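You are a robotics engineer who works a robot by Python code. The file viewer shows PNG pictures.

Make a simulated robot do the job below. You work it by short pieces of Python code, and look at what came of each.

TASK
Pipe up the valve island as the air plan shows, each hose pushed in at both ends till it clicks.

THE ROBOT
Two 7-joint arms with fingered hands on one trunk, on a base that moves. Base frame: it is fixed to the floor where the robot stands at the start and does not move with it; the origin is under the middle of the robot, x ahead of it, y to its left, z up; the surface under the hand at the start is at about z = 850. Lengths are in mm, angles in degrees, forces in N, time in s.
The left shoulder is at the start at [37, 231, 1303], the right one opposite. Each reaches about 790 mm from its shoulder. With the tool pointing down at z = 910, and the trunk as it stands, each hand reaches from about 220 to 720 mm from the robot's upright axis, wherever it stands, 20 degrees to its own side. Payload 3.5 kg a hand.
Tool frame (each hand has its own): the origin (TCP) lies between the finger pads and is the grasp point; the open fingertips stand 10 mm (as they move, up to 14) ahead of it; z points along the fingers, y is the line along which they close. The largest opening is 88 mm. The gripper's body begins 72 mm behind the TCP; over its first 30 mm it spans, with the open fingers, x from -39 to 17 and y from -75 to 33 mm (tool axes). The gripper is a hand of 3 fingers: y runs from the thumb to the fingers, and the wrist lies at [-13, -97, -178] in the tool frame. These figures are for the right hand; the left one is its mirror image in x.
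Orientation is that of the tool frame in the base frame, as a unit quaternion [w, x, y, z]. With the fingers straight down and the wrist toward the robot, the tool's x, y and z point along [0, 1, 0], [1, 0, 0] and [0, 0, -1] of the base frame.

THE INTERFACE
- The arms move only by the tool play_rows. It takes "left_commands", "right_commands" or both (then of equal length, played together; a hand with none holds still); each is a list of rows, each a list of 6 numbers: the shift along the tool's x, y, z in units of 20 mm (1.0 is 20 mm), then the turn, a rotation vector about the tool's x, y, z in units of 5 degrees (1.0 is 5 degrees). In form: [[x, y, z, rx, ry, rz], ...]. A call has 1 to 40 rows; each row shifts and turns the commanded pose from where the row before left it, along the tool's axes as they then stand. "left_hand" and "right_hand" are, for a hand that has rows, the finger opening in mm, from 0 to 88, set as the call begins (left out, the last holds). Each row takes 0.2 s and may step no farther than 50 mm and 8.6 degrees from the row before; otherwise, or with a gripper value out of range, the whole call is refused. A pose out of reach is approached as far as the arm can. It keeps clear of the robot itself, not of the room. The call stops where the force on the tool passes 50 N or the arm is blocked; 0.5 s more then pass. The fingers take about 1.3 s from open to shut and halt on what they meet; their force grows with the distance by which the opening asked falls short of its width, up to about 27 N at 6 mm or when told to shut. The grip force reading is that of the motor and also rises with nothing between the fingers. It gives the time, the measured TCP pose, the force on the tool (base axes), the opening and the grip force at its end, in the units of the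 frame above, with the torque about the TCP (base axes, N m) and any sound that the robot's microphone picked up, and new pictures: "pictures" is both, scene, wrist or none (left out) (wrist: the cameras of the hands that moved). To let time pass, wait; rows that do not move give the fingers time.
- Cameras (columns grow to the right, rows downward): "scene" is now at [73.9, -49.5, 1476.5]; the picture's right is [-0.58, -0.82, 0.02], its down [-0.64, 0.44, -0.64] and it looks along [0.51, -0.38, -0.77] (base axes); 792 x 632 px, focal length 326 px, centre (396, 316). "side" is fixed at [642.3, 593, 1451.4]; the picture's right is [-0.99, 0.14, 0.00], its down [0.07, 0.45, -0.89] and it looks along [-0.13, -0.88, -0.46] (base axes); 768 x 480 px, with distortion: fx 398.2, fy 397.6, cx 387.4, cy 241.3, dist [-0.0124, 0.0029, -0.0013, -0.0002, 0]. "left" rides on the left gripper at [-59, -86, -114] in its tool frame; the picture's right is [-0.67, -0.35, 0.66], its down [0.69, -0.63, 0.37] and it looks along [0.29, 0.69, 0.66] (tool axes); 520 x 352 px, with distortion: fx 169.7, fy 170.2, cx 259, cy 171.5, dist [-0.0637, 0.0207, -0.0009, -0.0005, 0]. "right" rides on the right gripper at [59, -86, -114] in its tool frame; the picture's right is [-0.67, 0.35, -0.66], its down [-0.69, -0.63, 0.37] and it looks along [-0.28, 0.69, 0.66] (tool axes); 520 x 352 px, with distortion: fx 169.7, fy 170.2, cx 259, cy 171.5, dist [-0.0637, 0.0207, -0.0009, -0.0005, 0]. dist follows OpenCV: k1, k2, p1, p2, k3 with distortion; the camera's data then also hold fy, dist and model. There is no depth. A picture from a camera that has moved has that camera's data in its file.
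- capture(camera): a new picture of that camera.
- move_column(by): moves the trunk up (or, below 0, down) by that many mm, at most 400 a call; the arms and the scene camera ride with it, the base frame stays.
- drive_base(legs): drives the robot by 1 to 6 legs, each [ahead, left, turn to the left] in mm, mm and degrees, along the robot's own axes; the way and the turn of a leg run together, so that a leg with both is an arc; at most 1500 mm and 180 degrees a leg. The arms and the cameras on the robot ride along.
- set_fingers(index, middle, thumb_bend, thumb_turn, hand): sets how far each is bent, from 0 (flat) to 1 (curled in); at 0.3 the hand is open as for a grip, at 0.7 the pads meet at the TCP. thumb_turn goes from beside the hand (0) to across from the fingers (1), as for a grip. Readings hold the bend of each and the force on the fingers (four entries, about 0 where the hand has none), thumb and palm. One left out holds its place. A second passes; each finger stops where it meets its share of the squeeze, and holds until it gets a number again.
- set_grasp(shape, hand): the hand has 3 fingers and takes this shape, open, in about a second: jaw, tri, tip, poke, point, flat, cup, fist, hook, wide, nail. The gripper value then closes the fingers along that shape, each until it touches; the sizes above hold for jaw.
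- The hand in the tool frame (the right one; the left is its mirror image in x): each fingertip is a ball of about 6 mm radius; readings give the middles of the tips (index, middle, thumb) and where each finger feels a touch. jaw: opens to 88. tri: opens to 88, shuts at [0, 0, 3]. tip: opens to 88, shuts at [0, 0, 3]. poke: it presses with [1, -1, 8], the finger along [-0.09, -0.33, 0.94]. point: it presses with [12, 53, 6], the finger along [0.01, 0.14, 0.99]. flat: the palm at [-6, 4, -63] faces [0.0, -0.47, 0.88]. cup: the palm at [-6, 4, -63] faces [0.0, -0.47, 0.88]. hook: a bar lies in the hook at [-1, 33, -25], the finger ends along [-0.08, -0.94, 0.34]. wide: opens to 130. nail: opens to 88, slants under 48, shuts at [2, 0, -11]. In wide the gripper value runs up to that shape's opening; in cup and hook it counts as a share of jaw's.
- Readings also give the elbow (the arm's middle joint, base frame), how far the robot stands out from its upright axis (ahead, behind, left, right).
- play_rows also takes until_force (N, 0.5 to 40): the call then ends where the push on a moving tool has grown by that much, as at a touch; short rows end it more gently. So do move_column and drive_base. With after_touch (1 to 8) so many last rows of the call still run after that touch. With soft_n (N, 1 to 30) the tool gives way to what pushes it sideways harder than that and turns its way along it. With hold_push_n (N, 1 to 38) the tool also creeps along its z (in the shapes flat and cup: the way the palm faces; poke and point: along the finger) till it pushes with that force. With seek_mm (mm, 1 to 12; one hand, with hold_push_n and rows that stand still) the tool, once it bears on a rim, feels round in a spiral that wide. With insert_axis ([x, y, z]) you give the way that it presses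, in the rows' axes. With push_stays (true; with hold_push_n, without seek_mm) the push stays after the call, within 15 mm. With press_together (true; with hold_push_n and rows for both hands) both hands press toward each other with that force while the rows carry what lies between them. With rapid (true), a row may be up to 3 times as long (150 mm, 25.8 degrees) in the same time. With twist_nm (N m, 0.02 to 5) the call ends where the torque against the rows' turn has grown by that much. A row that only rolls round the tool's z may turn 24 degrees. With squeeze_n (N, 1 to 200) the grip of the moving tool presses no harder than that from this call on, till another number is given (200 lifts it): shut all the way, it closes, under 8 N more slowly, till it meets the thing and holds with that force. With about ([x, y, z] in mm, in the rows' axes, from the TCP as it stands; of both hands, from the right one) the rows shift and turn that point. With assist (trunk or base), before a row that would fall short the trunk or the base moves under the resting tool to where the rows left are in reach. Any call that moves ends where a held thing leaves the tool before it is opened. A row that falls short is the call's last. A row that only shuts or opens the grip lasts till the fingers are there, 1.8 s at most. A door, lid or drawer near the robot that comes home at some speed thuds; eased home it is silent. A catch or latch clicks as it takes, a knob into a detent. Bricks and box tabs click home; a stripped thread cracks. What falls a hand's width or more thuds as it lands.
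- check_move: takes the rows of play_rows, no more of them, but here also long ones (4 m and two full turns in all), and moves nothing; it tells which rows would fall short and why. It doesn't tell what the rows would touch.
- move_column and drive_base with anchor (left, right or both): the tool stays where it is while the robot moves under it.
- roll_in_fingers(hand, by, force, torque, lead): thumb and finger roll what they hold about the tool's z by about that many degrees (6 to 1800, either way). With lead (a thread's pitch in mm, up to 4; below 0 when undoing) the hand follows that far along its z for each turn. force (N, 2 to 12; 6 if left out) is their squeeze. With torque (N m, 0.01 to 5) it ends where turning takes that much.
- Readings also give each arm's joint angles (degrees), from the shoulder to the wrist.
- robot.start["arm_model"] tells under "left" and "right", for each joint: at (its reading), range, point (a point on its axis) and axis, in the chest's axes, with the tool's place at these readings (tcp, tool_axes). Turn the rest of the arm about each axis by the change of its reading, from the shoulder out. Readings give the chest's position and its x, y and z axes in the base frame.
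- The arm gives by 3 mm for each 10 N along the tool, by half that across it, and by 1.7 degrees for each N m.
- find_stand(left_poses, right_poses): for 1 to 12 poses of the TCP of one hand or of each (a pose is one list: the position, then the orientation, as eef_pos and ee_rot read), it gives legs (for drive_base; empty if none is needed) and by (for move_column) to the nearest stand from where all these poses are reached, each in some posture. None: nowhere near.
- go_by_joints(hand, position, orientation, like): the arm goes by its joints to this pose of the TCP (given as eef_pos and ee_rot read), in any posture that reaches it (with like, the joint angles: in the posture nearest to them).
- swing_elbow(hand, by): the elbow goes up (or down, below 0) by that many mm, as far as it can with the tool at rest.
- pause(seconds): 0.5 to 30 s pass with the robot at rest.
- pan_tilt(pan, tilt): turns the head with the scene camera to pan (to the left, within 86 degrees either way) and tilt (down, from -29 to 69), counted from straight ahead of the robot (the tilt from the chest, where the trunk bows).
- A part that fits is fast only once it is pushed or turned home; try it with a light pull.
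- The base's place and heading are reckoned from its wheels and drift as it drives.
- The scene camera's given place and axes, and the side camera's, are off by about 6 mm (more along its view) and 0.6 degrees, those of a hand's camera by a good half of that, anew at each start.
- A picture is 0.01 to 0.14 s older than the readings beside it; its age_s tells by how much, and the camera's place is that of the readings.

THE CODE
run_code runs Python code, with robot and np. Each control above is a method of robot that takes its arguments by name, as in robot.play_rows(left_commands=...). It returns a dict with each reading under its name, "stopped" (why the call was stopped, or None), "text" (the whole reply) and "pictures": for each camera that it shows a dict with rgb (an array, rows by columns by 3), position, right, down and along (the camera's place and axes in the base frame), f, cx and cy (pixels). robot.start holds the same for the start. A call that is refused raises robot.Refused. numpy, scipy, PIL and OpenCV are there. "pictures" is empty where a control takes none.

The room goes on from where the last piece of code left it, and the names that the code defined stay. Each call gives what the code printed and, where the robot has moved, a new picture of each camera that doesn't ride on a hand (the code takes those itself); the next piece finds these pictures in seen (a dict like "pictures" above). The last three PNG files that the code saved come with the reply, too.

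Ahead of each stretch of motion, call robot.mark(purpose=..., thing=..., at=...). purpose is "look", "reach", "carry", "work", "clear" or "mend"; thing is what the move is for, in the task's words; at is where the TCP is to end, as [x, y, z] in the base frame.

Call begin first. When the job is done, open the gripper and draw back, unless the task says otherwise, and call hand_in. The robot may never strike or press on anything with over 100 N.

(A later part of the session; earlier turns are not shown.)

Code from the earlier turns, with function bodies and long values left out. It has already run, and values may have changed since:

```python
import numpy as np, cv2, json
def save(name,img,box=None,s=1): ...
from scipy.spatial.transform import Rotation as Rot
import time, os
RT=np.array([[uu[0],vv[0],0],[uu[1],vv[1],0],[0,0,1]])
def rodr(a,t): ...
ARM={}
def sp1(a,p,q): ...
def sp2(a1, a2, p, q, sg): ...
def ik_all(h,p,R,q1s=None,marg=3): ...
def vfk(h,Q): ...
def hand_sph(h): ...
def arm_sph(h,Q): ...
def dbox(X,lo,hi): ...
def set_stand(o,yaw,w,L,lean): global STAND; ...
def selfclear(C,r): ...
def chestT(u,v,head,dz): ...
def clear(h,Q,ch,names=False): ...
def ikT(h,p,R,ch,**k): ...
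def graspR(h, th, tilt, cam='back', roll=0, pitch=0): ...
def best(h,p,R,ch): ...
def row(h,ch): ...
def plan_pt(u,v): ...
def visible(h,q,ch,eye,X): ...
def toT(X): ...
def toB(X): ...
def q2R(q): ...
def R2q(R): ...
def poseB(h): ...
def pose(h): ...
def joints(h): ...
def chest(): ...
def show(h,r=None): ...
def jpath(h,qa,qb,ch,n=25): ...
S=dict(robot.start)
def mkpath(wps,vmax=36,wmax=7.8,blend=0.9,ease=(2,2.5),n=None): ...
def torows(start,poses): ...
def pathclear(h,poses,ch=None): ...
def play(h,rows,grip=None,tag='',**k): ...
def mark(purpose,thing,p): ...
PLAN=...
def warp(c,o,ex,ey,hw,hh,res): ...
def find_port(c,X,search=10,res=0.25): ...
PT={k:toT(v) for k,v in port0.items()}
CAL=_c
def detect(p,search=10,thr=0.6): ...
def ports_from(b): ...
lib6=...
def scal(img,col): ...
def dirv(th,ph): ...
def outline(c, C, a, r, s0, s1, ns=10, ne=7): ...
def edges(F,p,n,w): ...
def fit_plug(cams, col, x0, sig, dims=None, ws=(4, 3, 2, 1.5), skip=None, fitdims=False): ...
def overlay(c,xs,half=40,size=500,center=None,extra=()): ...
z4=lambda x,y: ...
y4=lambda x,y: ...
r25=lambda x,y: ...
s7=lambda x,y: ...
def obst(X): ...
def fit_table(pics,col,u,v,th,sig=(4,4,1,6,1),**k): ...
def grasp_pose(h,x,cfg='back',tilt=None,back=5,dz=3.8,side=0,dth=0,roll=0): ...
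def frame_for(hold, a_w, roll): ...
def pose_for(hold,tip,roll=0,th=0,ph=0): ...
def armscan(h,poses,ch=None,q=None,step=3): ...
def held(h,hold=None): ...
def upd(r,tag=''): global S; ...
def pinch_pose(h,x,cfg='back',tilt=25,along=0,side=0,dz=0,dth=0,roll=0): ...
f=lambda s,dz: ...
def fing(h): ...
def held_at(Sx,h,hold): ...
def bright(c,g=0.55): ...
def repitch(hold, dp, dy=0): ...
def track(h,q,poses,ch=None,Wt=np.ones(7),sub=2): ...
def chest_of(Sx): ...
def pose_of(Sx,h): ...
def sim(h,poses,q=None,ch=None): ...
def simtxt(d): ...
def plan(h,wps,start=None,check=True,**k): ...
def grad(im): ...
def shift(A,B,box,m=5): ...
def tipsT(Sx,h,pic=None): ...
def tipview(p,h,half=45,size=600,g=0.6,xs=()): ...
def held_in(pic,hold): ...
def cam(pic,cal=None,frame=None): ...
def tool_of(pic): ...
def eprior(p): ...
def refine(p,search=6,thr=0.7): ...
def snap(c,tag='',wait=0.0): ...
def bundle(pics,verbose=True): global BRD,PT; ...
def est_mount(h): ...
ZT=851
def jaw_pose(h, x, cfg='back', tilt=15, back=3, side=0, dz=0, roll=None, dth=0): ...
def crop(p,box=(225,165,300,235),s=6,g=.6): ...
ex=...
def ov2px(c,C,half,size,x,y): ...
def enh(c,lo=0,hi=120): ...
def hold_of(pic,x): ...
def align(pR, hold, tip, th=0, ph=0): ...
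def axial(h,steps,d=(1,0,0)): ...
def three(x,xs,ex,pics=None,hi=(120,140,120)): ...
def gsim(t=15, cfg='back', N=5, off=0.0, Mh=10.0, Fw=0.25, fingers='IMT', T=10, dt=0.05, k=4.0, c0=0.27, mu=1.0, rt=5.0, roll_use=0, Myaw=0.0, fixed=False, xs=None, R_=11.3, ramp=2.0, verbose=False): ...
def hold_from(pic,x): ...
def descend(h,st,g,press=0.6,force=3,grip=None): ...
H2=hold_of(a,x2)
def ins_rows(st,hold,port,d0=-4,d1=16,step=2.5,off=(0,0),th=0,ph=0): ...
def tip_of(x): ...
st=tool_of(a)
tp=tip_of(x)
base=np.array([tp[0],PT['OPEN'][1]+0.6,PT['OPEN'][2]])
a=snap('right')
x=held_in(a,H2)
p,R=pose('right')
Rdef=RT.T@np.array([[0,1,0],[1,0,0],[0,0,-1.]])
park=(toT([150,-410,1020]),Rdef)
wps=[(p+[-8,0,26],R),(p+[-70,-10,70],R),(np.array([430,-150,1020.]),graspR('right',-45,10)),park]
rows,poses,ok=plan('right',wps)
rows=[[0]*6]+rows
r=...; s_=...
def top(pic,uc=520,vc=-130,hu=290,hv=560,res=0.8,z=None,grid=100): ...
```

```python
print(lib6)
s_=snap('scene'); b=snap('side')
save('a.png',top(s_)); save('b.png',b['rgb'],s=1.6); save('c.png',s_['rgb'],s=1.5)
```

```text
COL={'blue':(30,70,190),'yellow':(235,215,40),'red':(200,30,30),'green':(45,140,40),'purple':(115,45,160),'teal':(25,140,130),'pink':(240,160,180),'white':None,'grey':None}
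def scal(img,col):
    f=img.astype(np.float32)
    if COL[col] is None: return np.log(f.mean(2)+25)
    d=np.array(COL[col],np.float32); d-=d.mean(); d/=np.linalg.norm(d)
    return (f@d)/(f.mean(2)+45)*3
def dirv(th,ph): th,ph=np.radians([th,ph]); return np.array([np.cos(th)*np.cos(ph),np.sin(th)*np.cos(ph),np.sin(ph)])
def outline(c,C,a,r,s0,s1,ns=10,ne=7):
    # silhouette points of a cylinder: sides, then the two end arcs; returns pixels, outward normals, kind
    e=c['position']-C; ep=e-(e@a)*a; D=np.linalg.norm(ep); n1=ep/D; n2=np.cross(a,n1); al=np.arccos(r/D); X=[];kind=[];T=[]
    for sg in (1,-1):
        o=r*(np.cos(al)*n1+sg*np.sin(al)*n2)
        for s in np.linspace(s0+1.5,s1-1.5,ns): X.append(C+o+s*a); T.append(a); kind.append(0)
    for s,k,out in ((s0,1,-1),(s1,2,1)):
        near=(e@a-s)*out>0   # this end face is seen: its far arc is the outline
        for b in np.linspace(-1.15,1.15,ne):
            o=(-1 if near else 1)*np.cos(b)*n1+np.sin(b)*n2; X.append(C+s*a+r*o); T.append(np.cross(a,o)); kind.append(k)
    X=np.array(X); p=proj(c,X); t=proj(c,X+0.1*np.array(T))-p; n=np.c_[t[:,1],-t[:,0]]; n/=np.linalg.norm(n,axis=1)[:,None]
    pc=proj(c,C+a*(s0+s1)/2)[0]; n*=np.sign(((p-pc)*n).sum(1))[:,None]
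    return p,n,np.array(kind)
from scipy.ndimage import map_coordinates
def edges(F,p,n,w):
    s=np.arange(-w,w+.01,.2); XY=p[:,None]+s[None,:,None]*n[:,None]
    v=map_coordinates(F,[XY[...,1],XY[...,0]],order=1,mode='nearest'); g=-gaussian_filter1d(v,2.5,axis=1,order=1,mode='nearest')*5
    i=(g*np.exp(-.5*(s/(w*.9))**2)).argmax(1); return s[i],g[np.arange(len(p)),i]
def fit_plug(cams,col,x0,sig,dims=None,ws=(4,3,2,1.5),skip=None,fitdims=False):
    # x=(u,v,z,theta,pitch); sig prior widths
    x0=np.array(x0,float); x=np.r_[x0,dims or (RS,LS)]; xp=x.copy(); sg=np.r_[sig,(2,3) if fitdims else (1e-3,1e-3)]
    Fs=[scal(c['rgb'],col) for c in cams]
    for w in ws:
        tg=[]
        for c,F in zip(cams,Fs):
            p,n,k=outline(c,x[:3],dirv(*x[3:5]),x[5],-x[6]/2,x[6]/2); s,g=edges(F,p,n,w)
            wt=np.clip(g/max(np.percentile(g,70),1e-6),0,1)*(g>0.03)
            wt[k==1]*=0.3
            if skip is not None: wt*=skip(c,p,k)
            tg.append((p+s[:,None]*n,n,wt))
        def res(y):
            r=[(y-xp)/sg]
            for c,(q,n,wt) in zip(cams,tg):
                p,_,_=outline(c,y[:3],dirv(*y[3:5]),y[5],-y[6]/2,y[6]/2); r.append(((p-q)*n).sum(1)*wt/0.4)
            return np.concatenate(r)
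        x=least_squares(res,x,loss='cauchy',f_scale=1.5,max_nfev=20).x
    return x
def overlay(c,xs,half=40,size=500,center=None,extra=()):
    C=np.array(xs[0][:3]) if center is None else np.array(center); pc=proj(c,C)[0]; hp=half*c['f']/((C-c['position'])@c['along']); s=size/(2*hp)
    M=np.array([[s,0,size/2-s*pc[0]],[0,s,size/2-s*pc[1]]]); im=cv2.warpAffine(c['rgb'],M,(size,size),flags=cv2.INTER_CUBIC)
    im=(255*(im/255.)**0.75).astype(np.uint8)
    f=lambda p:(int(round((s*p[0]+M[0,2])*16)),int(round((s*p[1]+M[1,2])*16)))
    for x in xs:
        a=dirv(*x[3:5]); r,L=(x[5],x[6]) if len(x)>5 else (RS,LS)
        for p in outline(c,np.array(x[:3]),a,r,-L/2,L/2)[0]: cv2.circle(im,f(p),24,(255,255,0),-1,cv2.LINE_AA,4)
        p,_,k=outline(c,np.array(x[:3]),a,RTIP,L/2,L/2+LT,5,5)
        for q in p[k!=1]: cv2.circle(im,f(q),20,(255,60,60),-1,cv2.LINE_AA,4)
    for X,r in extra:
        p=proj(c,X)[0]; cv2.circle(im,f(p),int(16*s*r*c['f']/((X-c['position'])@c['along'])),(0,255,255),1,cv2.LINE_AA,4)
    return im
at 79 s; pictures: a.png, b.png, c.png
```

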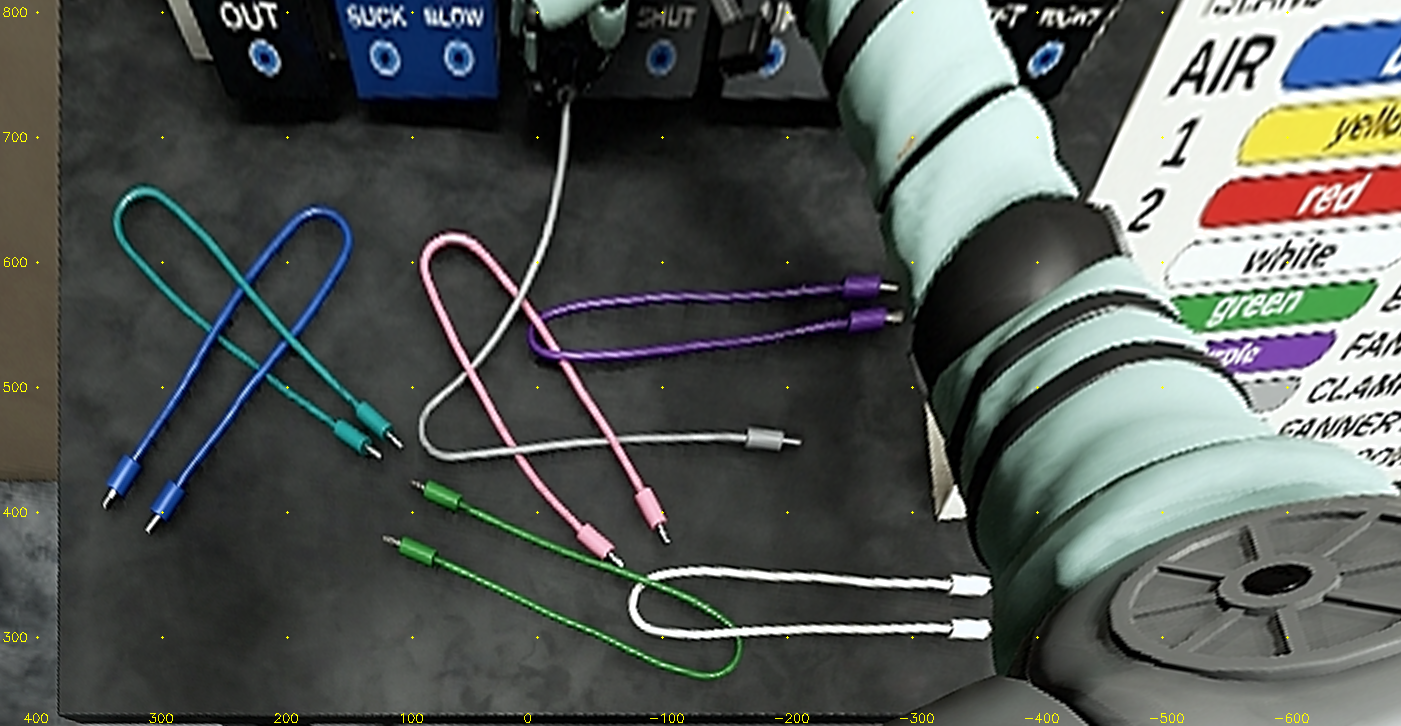

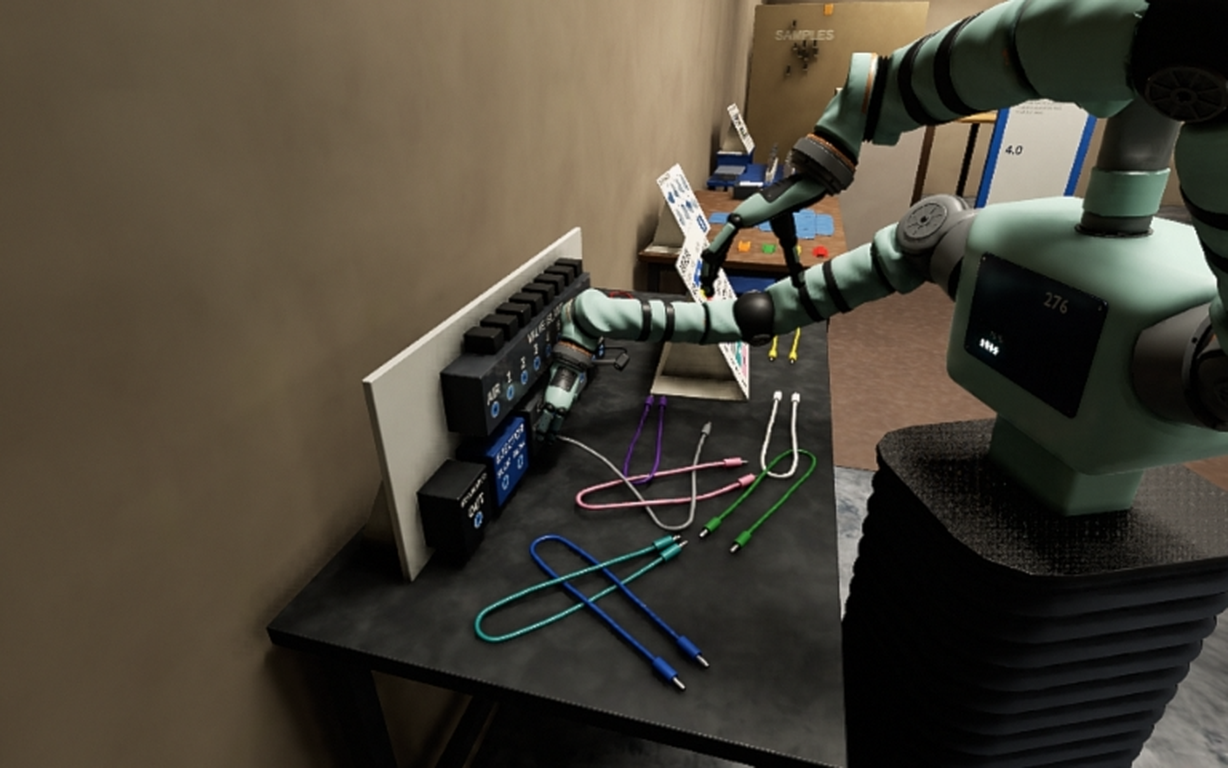

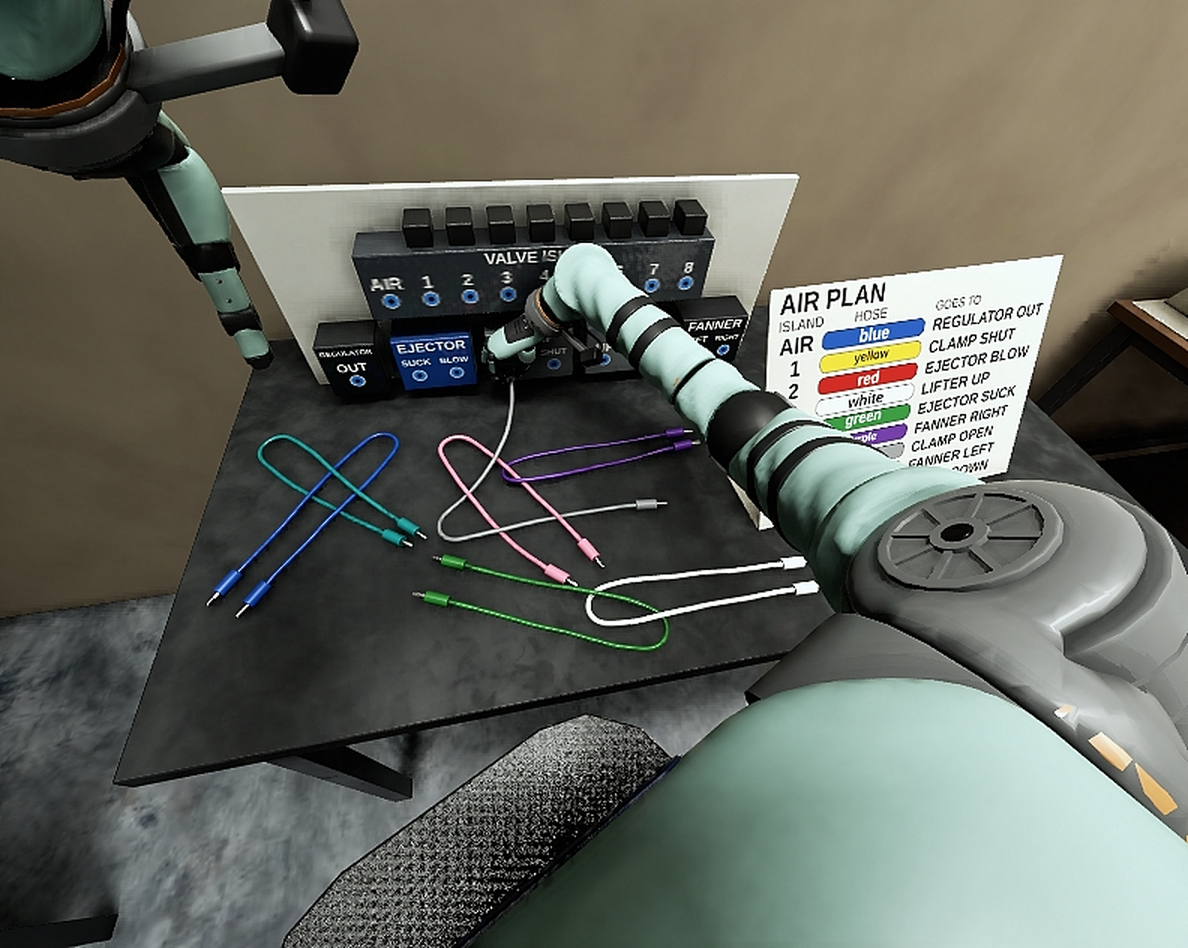

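```python
CHB=(np.array([-5.,-2,1213.6]),Rot.from_euler('y',4.35,degrees=True).as_matrix())
def chestS(u,v,head,dz=0):
    Rb=Rot.from_euler('z',head,degrees=True).as_matrix(); return np.array([u,v,0])+Rb@(CHB[0]+[0,0,dz]),Rb@CHB[1]
def Rz(a): return Rot.from_euler('z',a,degrees=True).as_matrix()
def nomhold(h,tilt=15,roll=None,cfg='back'):
    x=[0,0,ZT+7,0,0]; p,R=jaw_pose(h,x,cfg,tilt,roll=roll); return dict(C=R.T@(np.array(x[:3])-p),a=R.T@np.array([1.,0,0]))
def port_pose(h,port,d=-8,tilt=15,roll=None,cfg='back'):
    x=[0,0,ZT+7,0,0]; p,R=jaw_pose(h,x,cfg,tilt,roll=roll); return p-tip_of(x)+PT[port]+[d,0,0],R
def yawpath(h,x,port,tilt=15,via=(),lift=40,roll=None):
    g=jaw_pose(h,x,'back',tilt); e=port_pose(h,port,-8,tilt,roll); th=x[3]
    pts=[g[0]+[0,0,lift]]+[np.array(v,float) for v in via]+[e[0]+[-45,0,0]]
    L=np.r_[0,np.cumsum(np.linalg.norm(np.diff(pts,axis=0),axis=1))]; L/=L[-1]
    wps=[g]; 
    for t in np.linspace(0,1,5):
        p=np.array([np.interp(t,L,np.array(pts)[:,j]) for j in range(3)]); wps.append((p,Rz(-th*t)@g[1] if t<1 else e[1]))
    wps+=[e,(e[0]+[24,0,0],e[1])]
    return wps
def job(h,x,port,ch,step=12,**k):
    wps=yawpath(h,x,port,**k); poses=mkpath(wps,vmax=60,wmax=14,blend=0.3,ease=(1,1))
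    Q=ikT(h,*wps[-1],ch,q1s=np.arange(-63,168,step*1.))
    if not len(Q): return None
    a,b,s=clear(h,Q,ch); Q=Q[(a>5)&(s>0)]; out=[]
    for q in Q:
        d=sim(h,poses[::-1][1:]+[wps[0]],q,ch); d['q_port']=q
        d['sc']=min(d['arm'],d['slf']+10,2*d['marg'],2*(d['q4']-22),3*d['q6'],(0.02-d['err'])*1e4); out.append(d)
    return max(out,key=lambda d:d['sc']) if out else None
E={'pink':[(407,-89,-160),(377,-50,-135)],'purple':[(581,-259,-88),(554,-263,-88)],'white':[(342,-344,-92),(307,-344,-92)],'yellow':[(352,-533,88),(310,-533,88)],'teal':[(475,133,-130),(449,150,-125)],'green':[(414,77,66),(370,97,68)],'blue':[(428,331,150),(408,296,150)]}
t0=time.time()
for head,v in [(-30,-150),(-45,-150),(-60,-150),(-45,-220),(-60,-220)]:
    ch=chestS(5,v,head); row=[]
    for col in E:
        u_,v_,th=E[col][0]; d=job('left',[u_,v_,ZT+7,th,0],PLAN[col][1],ch,step=16)
        row.append('%s %s'%(col,None if d is None else int(d['sc'])))
    print(head,v,row,round(time.time()-t0))
```

```text
-30 -150 ['pink 59', 'purple -413', 'white 14', 'yellow -2914', 'teal 56', 'green -535', 'blue 13'] 3
-45 -150 ['pink 52', 'purple 3', 'white 9', 'yellow 20', 'teal 49', 'green -1038', 'blue 18'] 7
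-60 -150 ['pink 35', 'purple 5', 'white 9', 'yellow 6', 'teal 39', 'green 10', 'blue 50'] 13
-45 -220 ['pink 41', 'purple 2', 'white 10', 'yellow 0', 'teal 53', 'green 7', 'blue None'] 17
-60 -220 ['pink 31', 'purple 6', 'white 10', 'yellow -47', 'teal 21', 'green 31', 'blue None'] 21
at 79 s; pictures: none, as the robot has not moved
```

```python
for head,v in [(-30,-150),(-45,-150),(-45,-220),(-20,-250)]:
    ch=chestS(5,v,head); print('---',head,v)
    for col in ['pink','purple','white','teal']:
      for e in E[col]:
        u_,v_,th=e; d=job('left',[u_,v_,ZT+7,th,0],PLAN[col][1],ch,step=10)
        print(col,e,None if d is None else (int(d['sc']),simtxt(d),'port',d['q_port'].round().astype(int).tolist()))
```

```text
--- -30 -150
pink (407, -89, -160) (57, 'err 0.000 arm 57(row 0) hand 23 self 182 limit 39 q4min 71 q6min 52 dq 22 end [71, 57, -93, 101, -116, 117, -26]', 'port', [57, 48, -49, 60, -103, 54, 110])
pink (377, -50, -135) (55, 'err 0.000 arm 55(row 0) hand 23 self 153 limit 31 q4min 70 q6min 51 dq 20 end [56, 69, -79, 110, -109, 109, -6]', 'port', [57, 48, -49, 60, -103, 54, 110])
purple (581, -259, -88) (-604, 'err 0.080 arm 12(row 6) hand -17 self 167 limit 0 q4min 2 q6min 42 dq 39 end [75, 36, -84, 39, -77, 104, 3]', 'port', [77, 20, -63, 15, -85, 52, 94])
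purple (554, -263, -88) (16, 'err 0.001 arm 30(row 7) hand 3 self 198 limit 28 q4min 30 q6min 41 dq 28 end [73, 30, -83, 30, -83, 110, -2]', 'port', [77, 20, -63, 15, -85, 52, 94])
white (342, -344, -92) (14, 'err 0.000 arm 14(row 9) hand -6 self 176 limit 7 q4min 76 q6min 14 dq 13 end [103, 22, -133, 82, -7, 52, 16]', 'port', [97, 54, -141, 67, 26, 31, 47])
white (307, -344, -92) (36, 'err 0.000 arm 36(row 9) hand 23 self 165 limit 24 q4min 77 q6min 12 dq 13 end [93, 29, -115, 89, -38, 47, 42]', 'port', [87, 61, -118, 68, -12, 28, 74])
teal (475, 133, -130) (55, 'err 0.000 arm 55(row 0) hand 23 self 222 limit 47 q4min 58 q6min 48 dq 25 end [50, 87, -83, 90, -108, 111, -42]', 'port', [67, 36, -57, 45, -99, 51, 110])
teal (449, 150, -125) (54, 'err 0.000 arm 54(row 0) hand 23 self 221 limit 44 q4min 58 q6min 47 dq 24 end [43, 91, -77, 94, -105, 107, -37]', 'port', [67, 36, -57, 45, -99, 51, 110])
--- -45 -150
pink (407, -89, -160) (52, 'err 0.000 arm 56(row 0) hand 23 self 188 limit 26 q4min 87 q6min 64 dq 19 end [41, 74, -65, 115, -127, 123, -24]', 'port', [27, 57, -13, 79, -122, 65, 114])
pink (377, -50, -135) (41, 'err 0.000 arm 54(row 0) hand 23 self 172 limit 20 q4min 87 q6min 64 dq 17 end [15, 82, -43, 120, -114, 110, -4]', 'port', [27, 57, -13, 79, -122, 65, 114])
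purple (581, -259, -88) (4, 'err 0.000 arm 4(row 7) hand -23 self 229 limit 19 q4min 53 q6min 63 dq 18 end [45, 47, -29, 53, 140, -126, -89]', 'port', [47, 43, -24, 61, 84, -63, -28])
purple (554, -263, -88) (27, 'err 0.000 arm 27(row 7) hand 3 self 229 limit 20 q4min 63 q6min 63 dq 17 end [41, 48, -29, 64, 140, -121, -86]', 'port', [47, 43, -24, 61, 84, -63, -28])
white (342, -344, -92) (10, 'err 0.000 arm 10(row 9) hand -6 self 84 limit 18 q4min 91 q6min 114 dq 11 end [24, 14, -12, 98, 123, -146, -43]', 'port', [27, 25, 38, 83, 79, -112, -38])
white (307, -344, -92) (31, 'err 0.000 arm 31(row 9) hand 23 self 147 limit 31 q4min 90 q6min 84 dq 11 end [28, 29, -32, 104, 116, -112, -55]', 'port', [17, 46, 13, 83, 92, -85, -35])
teal (475, 133, -130) (50, 'err 0.000 arm 50(row 0) hand 23 self 273 limit 35 q4min 80 q6min 45 dq 29 end [0, 102, -48, 97, -94, 94, -39]', 'port', [47, 60, -45, 71, -107, 49, 126])
teal (449, 150, -125) (49, 'err 0.000 arm 49(row 0) hand 23 self 273 limit 34 q4min 80 q6min 45 dq 28 end [-13, 106, -41, 100, -85, 85, -36]', 'port', [47, 60, -45, 71, -107, 49, 126])
--- -45 -220
pink (407, -89, -160) (41, 'err 0.000 arm 63(row 0) hand 23 self 208 limit 20 q4min 91 q6min 85 dq 15 end [19, 82, -47, 120, -135, 126, -32]', 'port', [17, 46, 13, 83, -137, 85, 96])
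pink (377, -50, -135) (39, 'err 0.000 arm 61(row 0) hand 23 self 218 limit 19 q4min 90 q6min 85 dq 14 end [-13, 84, -19, 122, -121, 114, -15]', 'port', [17, 46, 13, 83, -137, 85, 96])
purple (581, -259, -88) (8, 'err 0.000 arm 8(row 7) hand -23 self 128 limit 6 q4min 62 q6min 97 dq 13 end [31, 41, 1, 63, 144, -158, -67]', 'port', [37, 23, 22, 73, 67, -95, -35])
purple (554, -263, -88) (28, 'err 0.000 arm 28(row 7) hand 3 self 256 limit 16 q4min 72 q6min 62 dq 18 end [31, 57, -27, 72, 144, -120, -89]', 'port', [37, 52, -22, 73, 89, -63, -28])
white (342, -344, -92) (10, 'err 0.000 arm 10(row 9) hand -6 self 114 limit 8 q4min 92 q6min 128 dq 11 end [14, 18, -8, 110, 135, -155, -36]', 'port', [27, 24, 52, 84, 83, -126, -40])
white (307, -344, -92) (34, 'err 0.000 arm 34(row 9) hand 23 self 107 limit 23 q4min 91 q6min 109 dq 12 end [13, 24, -17, 115, 123, -135, -45]', 'port', [17, 34, 37, 84, 91, -108, -39])
teal (475, 133, -130) (52, 'err 0.000 arm 52(row 0) hand 23 self 296 limit 35 q4min 87 q6min 40 dq 33 end [-20, 104, -36, 90, -90, 90, -50]', 'port', [37, 70, -40, 79, -100, 46, 122])
teal (449, 150, -125) (51, 'err 0.000 arm 51(row 0) hand 23 self 294 limit 27 q4min 87 q6min 39 dq 33 end [-37, 107, -26, 91, -80, 82, -48]', 'port', [37, 70, -40, 79, -100, 46, 122])
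--- -20 -250
pink (407, -89, -160) (64, 'err 0.000 arm 64(row 0) hand 23 self 210 limit 38 q4min 66 q6min 63 dq 19 end [71, 59, -94, 102, -125, 121, -38]', 'port', [57, 41, -40, 53, -108, 66, 92])
pink (377, -50, -135) (62, 'err 0.000 arm 62(row 0) hand 23 self 196 limit 34 q4min 65 q6min 63 dq 17 end [56, 71, -79, 107, -118, 117, -23]', 'port', [57, 41, -40, 53, -108, 66, 92])
purple (581, -259, -88) (-796, 'err 0.100 arm 17(row 6) hand -17 self 163 limit 0 q4min 2 q6min 40 dq 22 end [77, 12, -70, 2, 163, -137, -118]', 'port', [77, 23, -71, 25, 132, -53, -62])
purple (554, -263, -88) (12, 'err 0.000 arm 34(row 7) hand 3 self 193 limit 26 q4min 28 q6min 41 dq 25 end [76, 28, -92, 28, -83, 116, -14]', 'port', [77, 23, -71, 25, -76, 53, 90])
white (342, -344, -92) (14, 'err 0.000 arm 14(row 9) hand -6 self 83 limit 19 q4min 67 q6min 103 dq 15 end [35, 13, -30, 90, 130, -144, -52]', 'port', [47, 25, 13, 56, 81, -99, -53])
white (307, -344, -92) (39, 'err 0.000 arm 39(row 9) hand 23 self 75 limit 21 q4min 67 q6min 103 dq 15 end [32, 13, -33, 97, 128, -142, -49]', 'port', [47, 25, 13, 56, 81, -99, -53])
teal (475, 133, -130) (61, 'err 0.000 arm 61(row 0) hand 23 self 216 limit 39 q4min 57 q6min 54 dq 24 end [59, 80, -91, 74, -114, 116, -60]', 'port', [67, 33, -53, 43, -98, 58, 96])
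teal (449, 150, -125) (60, 'err 0.000 arm 60(row 0) hand 23 self 216 limit 42 q4min 57 q6min 54 dq 23 end [53, 84, -87, 79, -113, 114, -56]', 'port', [67, 33, -53, 43, -98, 58, 96])
at 79 s; pictures: none, as the robot has not moved
```

```python
print(ARM['left']['lim'].tolist(),ARM['right']['lim'].tolist())
ch=chest()
for col in ['green','yellow','blue','white','pink','teal']:
  for e in E[col]:
    u_,v_,th=e; d=job('right',[u_,v_,ZT+7,th,0],PLAN[col][1],ch,step=8)
    print(col,e,None if d is None else (int(d['sc']),simtxt(d),'port',d['q_port'].round().astype(int).tolist()))
print(joints('right'))
save('a.png',top(s_,uc=450,vc=-60,hu=200,hv=260,res=0.36))
save('b.png',top(b,uc=450,vc=-60,hu=200,hv=260,res=0.36))
```

```text
[[-66.0, 170.0], [-23.0, 147.0], [-147.0, 147.0], [2.0, 144.0], [-164.0, 164.0], [-164.0, 164.0], [-172.0, 172.0]] [[-66.0, 170.0], [-23.0, 147.0], [-147.0, 147.0], [2.0, 144.0], [-164.0, 164.0], [-164.0, 164.0], [-172.0, 172.0]]
green (414, 77, 66) (55, 'err 0.000 arm 55(row 0) hand 23 self 216 limit 46 q4min 55 q6min 36 dq 18 end [64, 51, -80, 94, -78, 62, 61]', 'port', [73, 35, -72, 41, -78, 48, 99])
green (370, 97, 68) (55, 'err 0.000 arm 55(row 0) hand 23 self 184 limit 41 q4min 55 q6min 36 dq 18 end [65, 49, -82, 100, -81, 57, 70]', 'port', [73, 35, -72, 41, -78, 48, 99])
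yellow (352, -533, 88) (-43, 'err 0.000 arm -43(row 3) hand -45 self 194 limit 16 q4min 64 q6min 97 dq 17 end [-22, 84, -8, 64, -117, 125, -60]', 'port', [41, 34, 7, 60, -147, 95, 71])
yellow (310, -533, 88) (-36, 'err 0.000 arm -36(row 3) hand -44 self 272 limit 37 q4min 73 q6min 31 dq 17 end [37, 104, -107, 76, -64, 87, -57]', 'port', [73, 65, -95, 62, -39, 43, 74])
blue (428, 331, 150) None
blue (408, 296, 150) None
white (342, -344, -92) (-728, 'err 0.093 arm 0(row 2) hand -30 self -12 limit 0 q4min 69 q6min 106 dq 19 end [49, -23, 124, 144, 160, 106, 57]', 'port', [57, 16, 70, 59, 138, 129, 20])
white (307, -344, -92) (-1323, 'err 0.152 arm 8(row 2) hand -27 self -14 limit 0 q4min 69 q6min 111 dq 19 end [47, -23, 131, 144, 58, -111, -56]', 'port', [57, 16, 70, 59, 50, -129, -68])
pink (407, -89, -160) (-15841, 'err 1.604 arm -34(row 1) hand -49 self -43 limit 0 q4min 63 q6min 2 dq 31 end [120, -23, 147, 115, 41, 47, -120]', 'port', [81, 32, 130, 50, -23, -110, -109])
pink (377, -50, -135) (-18627, 'err 1.883 arm -32(row 1) hand -45 self -90 limit 0 q4min 63 q6min 9 dq 31 end [170, -23, 147, 144, 164, -19, 124]', 'port', [81, 32, 130, 50, 85, 110, -1])
teal (475, 133, -130) None
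teal (449, 150, -125) None
[ 44.9  36.6 -12.4  61.5  92.6 -80.2 -50.7]
at 79 s; pictures: a.png, b.png
```

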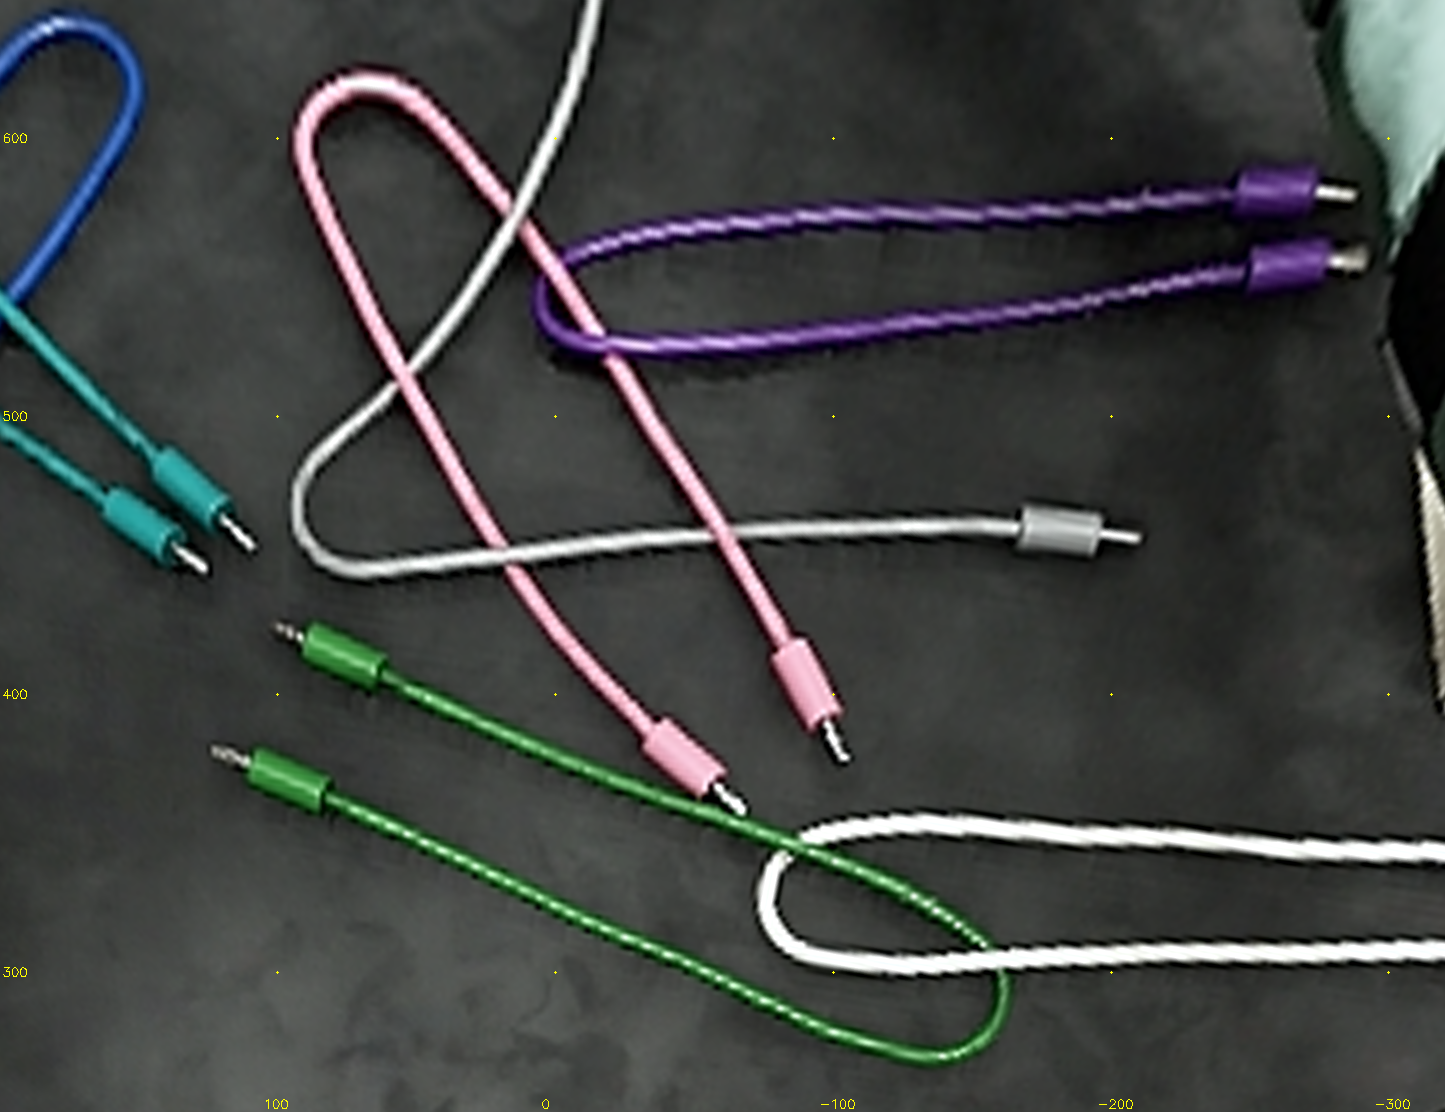

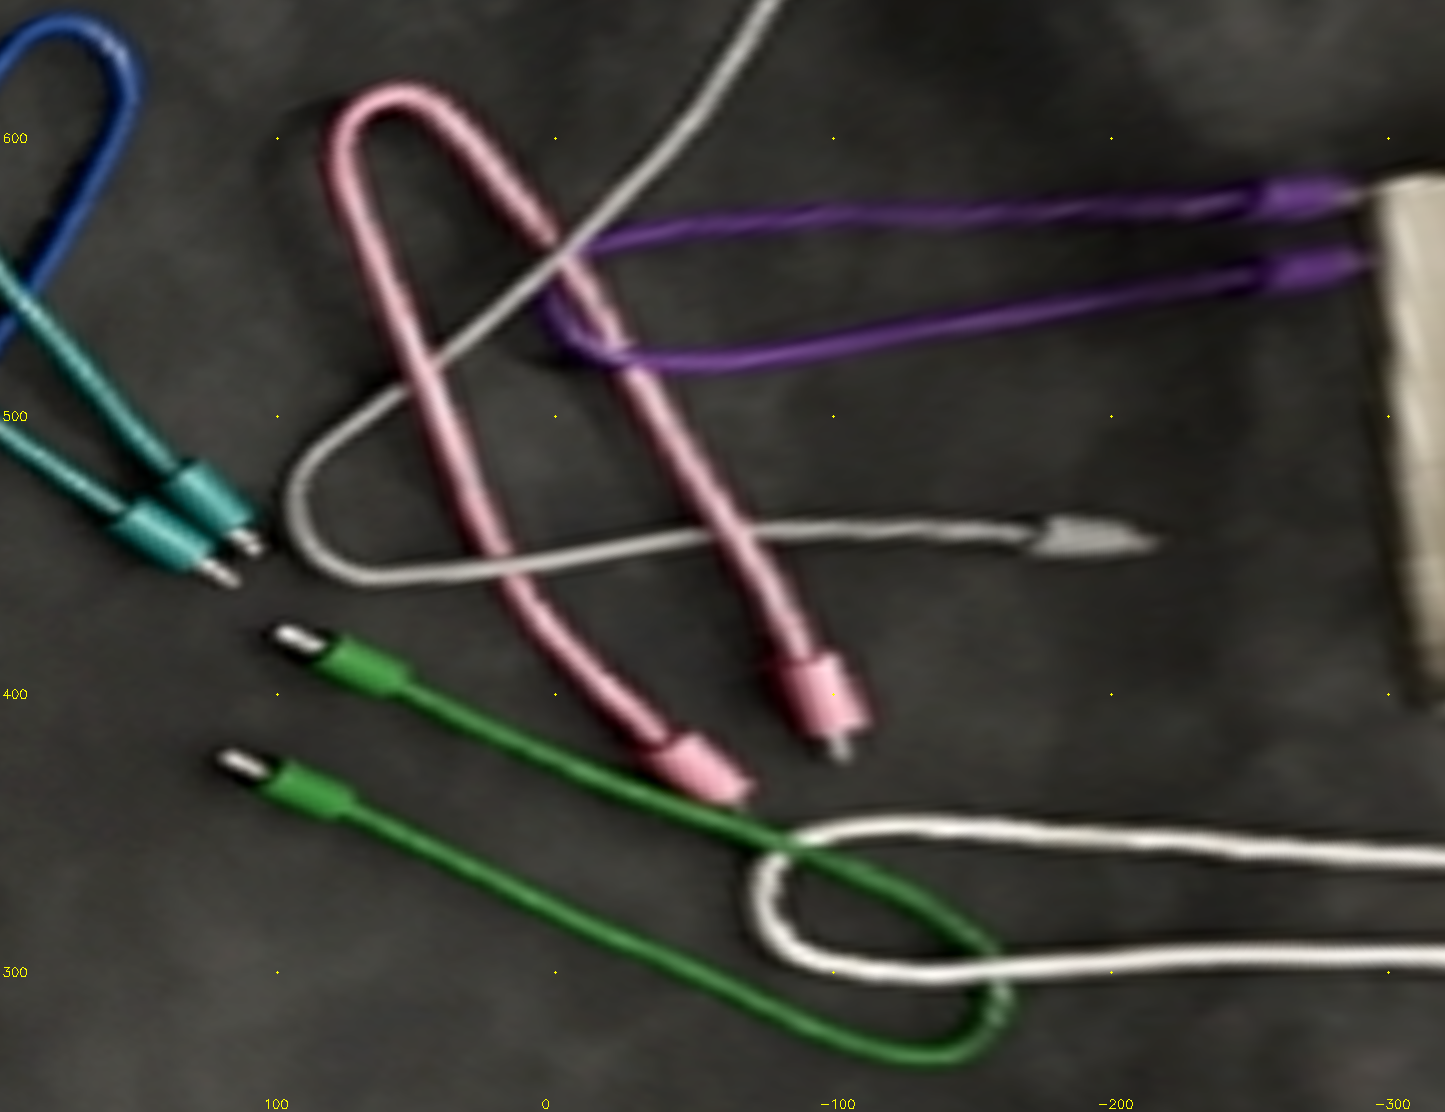

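```python
h='right'; p,R=pose(h); out=[]
def sweep(h,q,a,b,n=8):
    m=[]
    for t in np.linspace(0,1,n):
        x=np.array(a)+(np.array(b)-np.array(a))*t; A,B,_=clear(h,np.array([q]),chestS(*x)); m.append(min(A[0],B[0]))
    return min(m)
for x in (330,400,470):
  for y in (-400,-320):
    for z in (1130,1190):
      for yaw in (0,-30):
        for tl in (0,25,50):
          pp=toT([x,y,z]); Rp=Rz(yaw)@rodr(np.array([0,-1.,0]),np.radians(tl))@R
          wps=[(p,R),(p+[-8,0,26],R),(p+[-70,-10,70],R),(pp,Rp)]
          d=sim(h,mkpath(wps,vmax=60,wmax=14)); sw=sweep(h,d['Q'][-1],(0,0,23.8),(5,-170,-45))
          out.append((min(d['arm']+20,d['slf'],2*d['marg'],sw,(0.02-d['err'])*1e4),x,y,z,yaw,tl,round(sw),simtxt(d)))
out.sort(reverse=True)
for o in out[:10]: print(o)
print('left sweep',sweep('left',joints('left'),(0,0,23.8),(5,-170,-45)))
```

```text
(np.float64(44.0293207874514), 400, -320, 1190, 0, 0, 133, 'err 0.000 arm 24(row 1) hand 16 self 208 limit 26 q4min 65 q6min 81 dq 13 end [28, 82, 12, 117, 136, -98, -4]')
(np.float64(43.982895063696944), 470, -320, 1190, -30, 0, 95, 'err 0.000 arm 23(row 1) hand 17 self 209 limit 28 q4min 65 q6min 81 dq 14 end [47, 78, -8, 115, 111, -101, 29]')
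(np.float64(43.972429656535), 470, -400, 1190, -30, 0, 92, 'err 0.000 arm 23(row 1) hand 16 self 208 limit 37 q4min 65 q6min 81 dq 12 end [35, 82, 4, 106, 116, -97, 13]')
(np.float64(43.909390003646436), 470, -320, 1190, 0, 25, 100, 'err 0.000 arm 23(row 1) hand 17 self 208 limit 22 q4min 65 q6min 81 dq 14 end [31, 70, 9, 122, 106, -91, -15]')
(np.float64(43.90243195420594), 470, -400, 1190, 0, 25, 87, 'err 0.000 arm 23(row 1) hand 16 self 208 limit 32 q4min 65 q6min 81 dq 13 end [22, 71, 21, 112, 115, -92, -31]')
(np.float64(43.882674223505106), 470, -320, 1190, 0, 0, 100, 'err 0.000 arm 23(row 1) hand 17 self 209 limit 32 q4min 65 q6min 81 dq 12 end [46, 74, -4, 104, 131, -103, -6]')
(np.float64(43.711564283602414), 400, -320, 1130, 0, 0, 98, 'err 0.000 arm 23(row 1) hand 17 self 208 limit 22 q4min 65 q6min 81 dq 14 end [18, 76, 14, 122, 127, -94, -8]')
(np.float64(43.60799447488739), 470, -320, 1130, 0, 0, 52, 'err 0.000 arm 23(row 1) hand 17 self 209 limit 36 q4min 65 q6min 81 dq 13 end [36, 70, -1, 108, 123, -97, -11]')
(np.float64(43.39865873914485), 470, -400, 1190, 0, 0, 92, 'err 0.000 arm 23(row 2) hand 16 self 208 limit 25 q4min 65 q6min 81 dq 11 end [40, 78, 2, 93, 138, -107, -19]')
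(np.float64(43.384685798427), 400, -400, 1190, -30, 0, 100, 'err 0.000 arm 23(row 1) hand 17 self 209 limit 25 q4min 65 q6min 81 dq 14 end [10, 85, 29, 118, 122, -98, 16]')
left sweep 197.39310505929063
at 79 s; pictures: none, as the robot has not moved
```

```python
h='right'; p,R=pose(h); pp=toT([400,-330,1180])
rows,poses,ok=plan(h,[(p+[-8,0,26],R),(p+[-70,-10,70],R),(pp,R)],vmax=40,ease=(3,2.5))
if ok:
    mark('clear','grey hose',pp)
    r=play(h,[[0]*6]*2+rows,grip=30,squeeze_n=20)
    print({k:S[k] for k in S if 'heard' in k})
```

```text
12 rows; every row is in reach | err 0.000 arm 24(row 2) hand 12 self 207 limit 26 q4min 62 q6min 80 dq 10 end [24, 81, 15, 117, 136, -98, -6] (12, 'island', 3)
right T [ 498.3 -141.  1180.7] q [ 25.  82.  14. 117. 136. -97.  -6.] elbow [ 324. -441. 1195.] F [0.2 0.3 0.5] w 28.7 gf 0.1 t 83.2
   {"right joints allow a turn about the tool's z of": [140.0, -40.0]}
{}
at 83 s; pictures: scene, side
```

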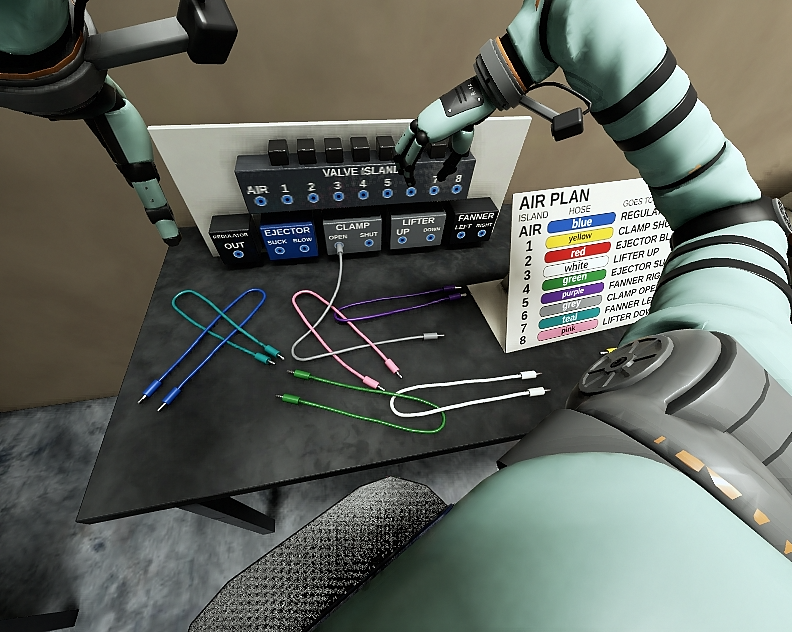

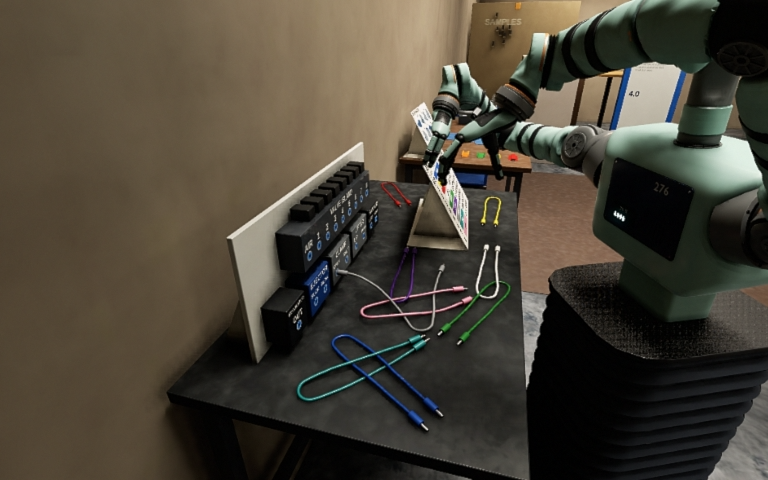

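```python
s_=snap('scene',wait=0.3); b=snap('side'); l=snap('left'); a=snap('right')
print([(p['cam'],len(p.get('obs',{}))) for p in (s_,l,a)])
X={}
for col in ['purple','pink','white','teal','blue','green']:
    X[col]=[fit_table([s_],col,*e) for e in E[col]]
    print(col,[x[:5].round(1).tolist() for x in X[col]])
xo=np.r_[PT['OPEN']+[-14,0,0],0,0]
save('a.png',np.hstack([overlay(cam(q),[xo],40,450) for q in (s_,b)]+[overlay(cam(s_),X['purple'],45,450)]))
save('b.png',bright(cam(l))['rgb'],s=2.5); save('c.png',bright(cam(a))['rgb'],s=2.5)
print(CAL)
```

```text
[('scene', 17), ('left', 12), ('right', 10)]
purple [[580.3, -256.2, 857.8, -86.0, -0.0], [552.9, -261.3, 857.8, -83.6, 0.0]]
pink [[400.6, -89.0, 858.0, -152.9, 0.0], [374.2, -45.9, 858.0, -127.7, 0.1]]
white [[341.0, -343.4, 857.9, -93.0, -0.1], [306.3, -343.2, 857.9, -92.0, -0.0]]
teal [[473.5, 131.6, 858.1, -131.4, -0.1], [460.9, 150.2, 858.2, -127.1, -0.0]]
blue [[427.7, 330.9, 858.0, 148.2, 0.0], [407.5, 295.8, 858.1, 147.0, 0.1]]
green [[413.1, 77.1, 858.1, 66.5, -0.0], [368.5, 96.5, 858.1, 66.7, 0.0]]
{'scene': array([ 4.8,  2.5,  7.6,  0.2,  0.3, -0.5]), 'side': array([-1. , -1.4,  6.6, -0.4,  0.4,  0.3]), 'left': array([ 0.4, -0.1, -4.9, -0.3, -0.2, -0.1]), 'right': array([-0.7,  3.8,  5.3,  0.2, -0.1,  0.1])}
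at 83 s; pictures: a.png, b.png, c.png
```

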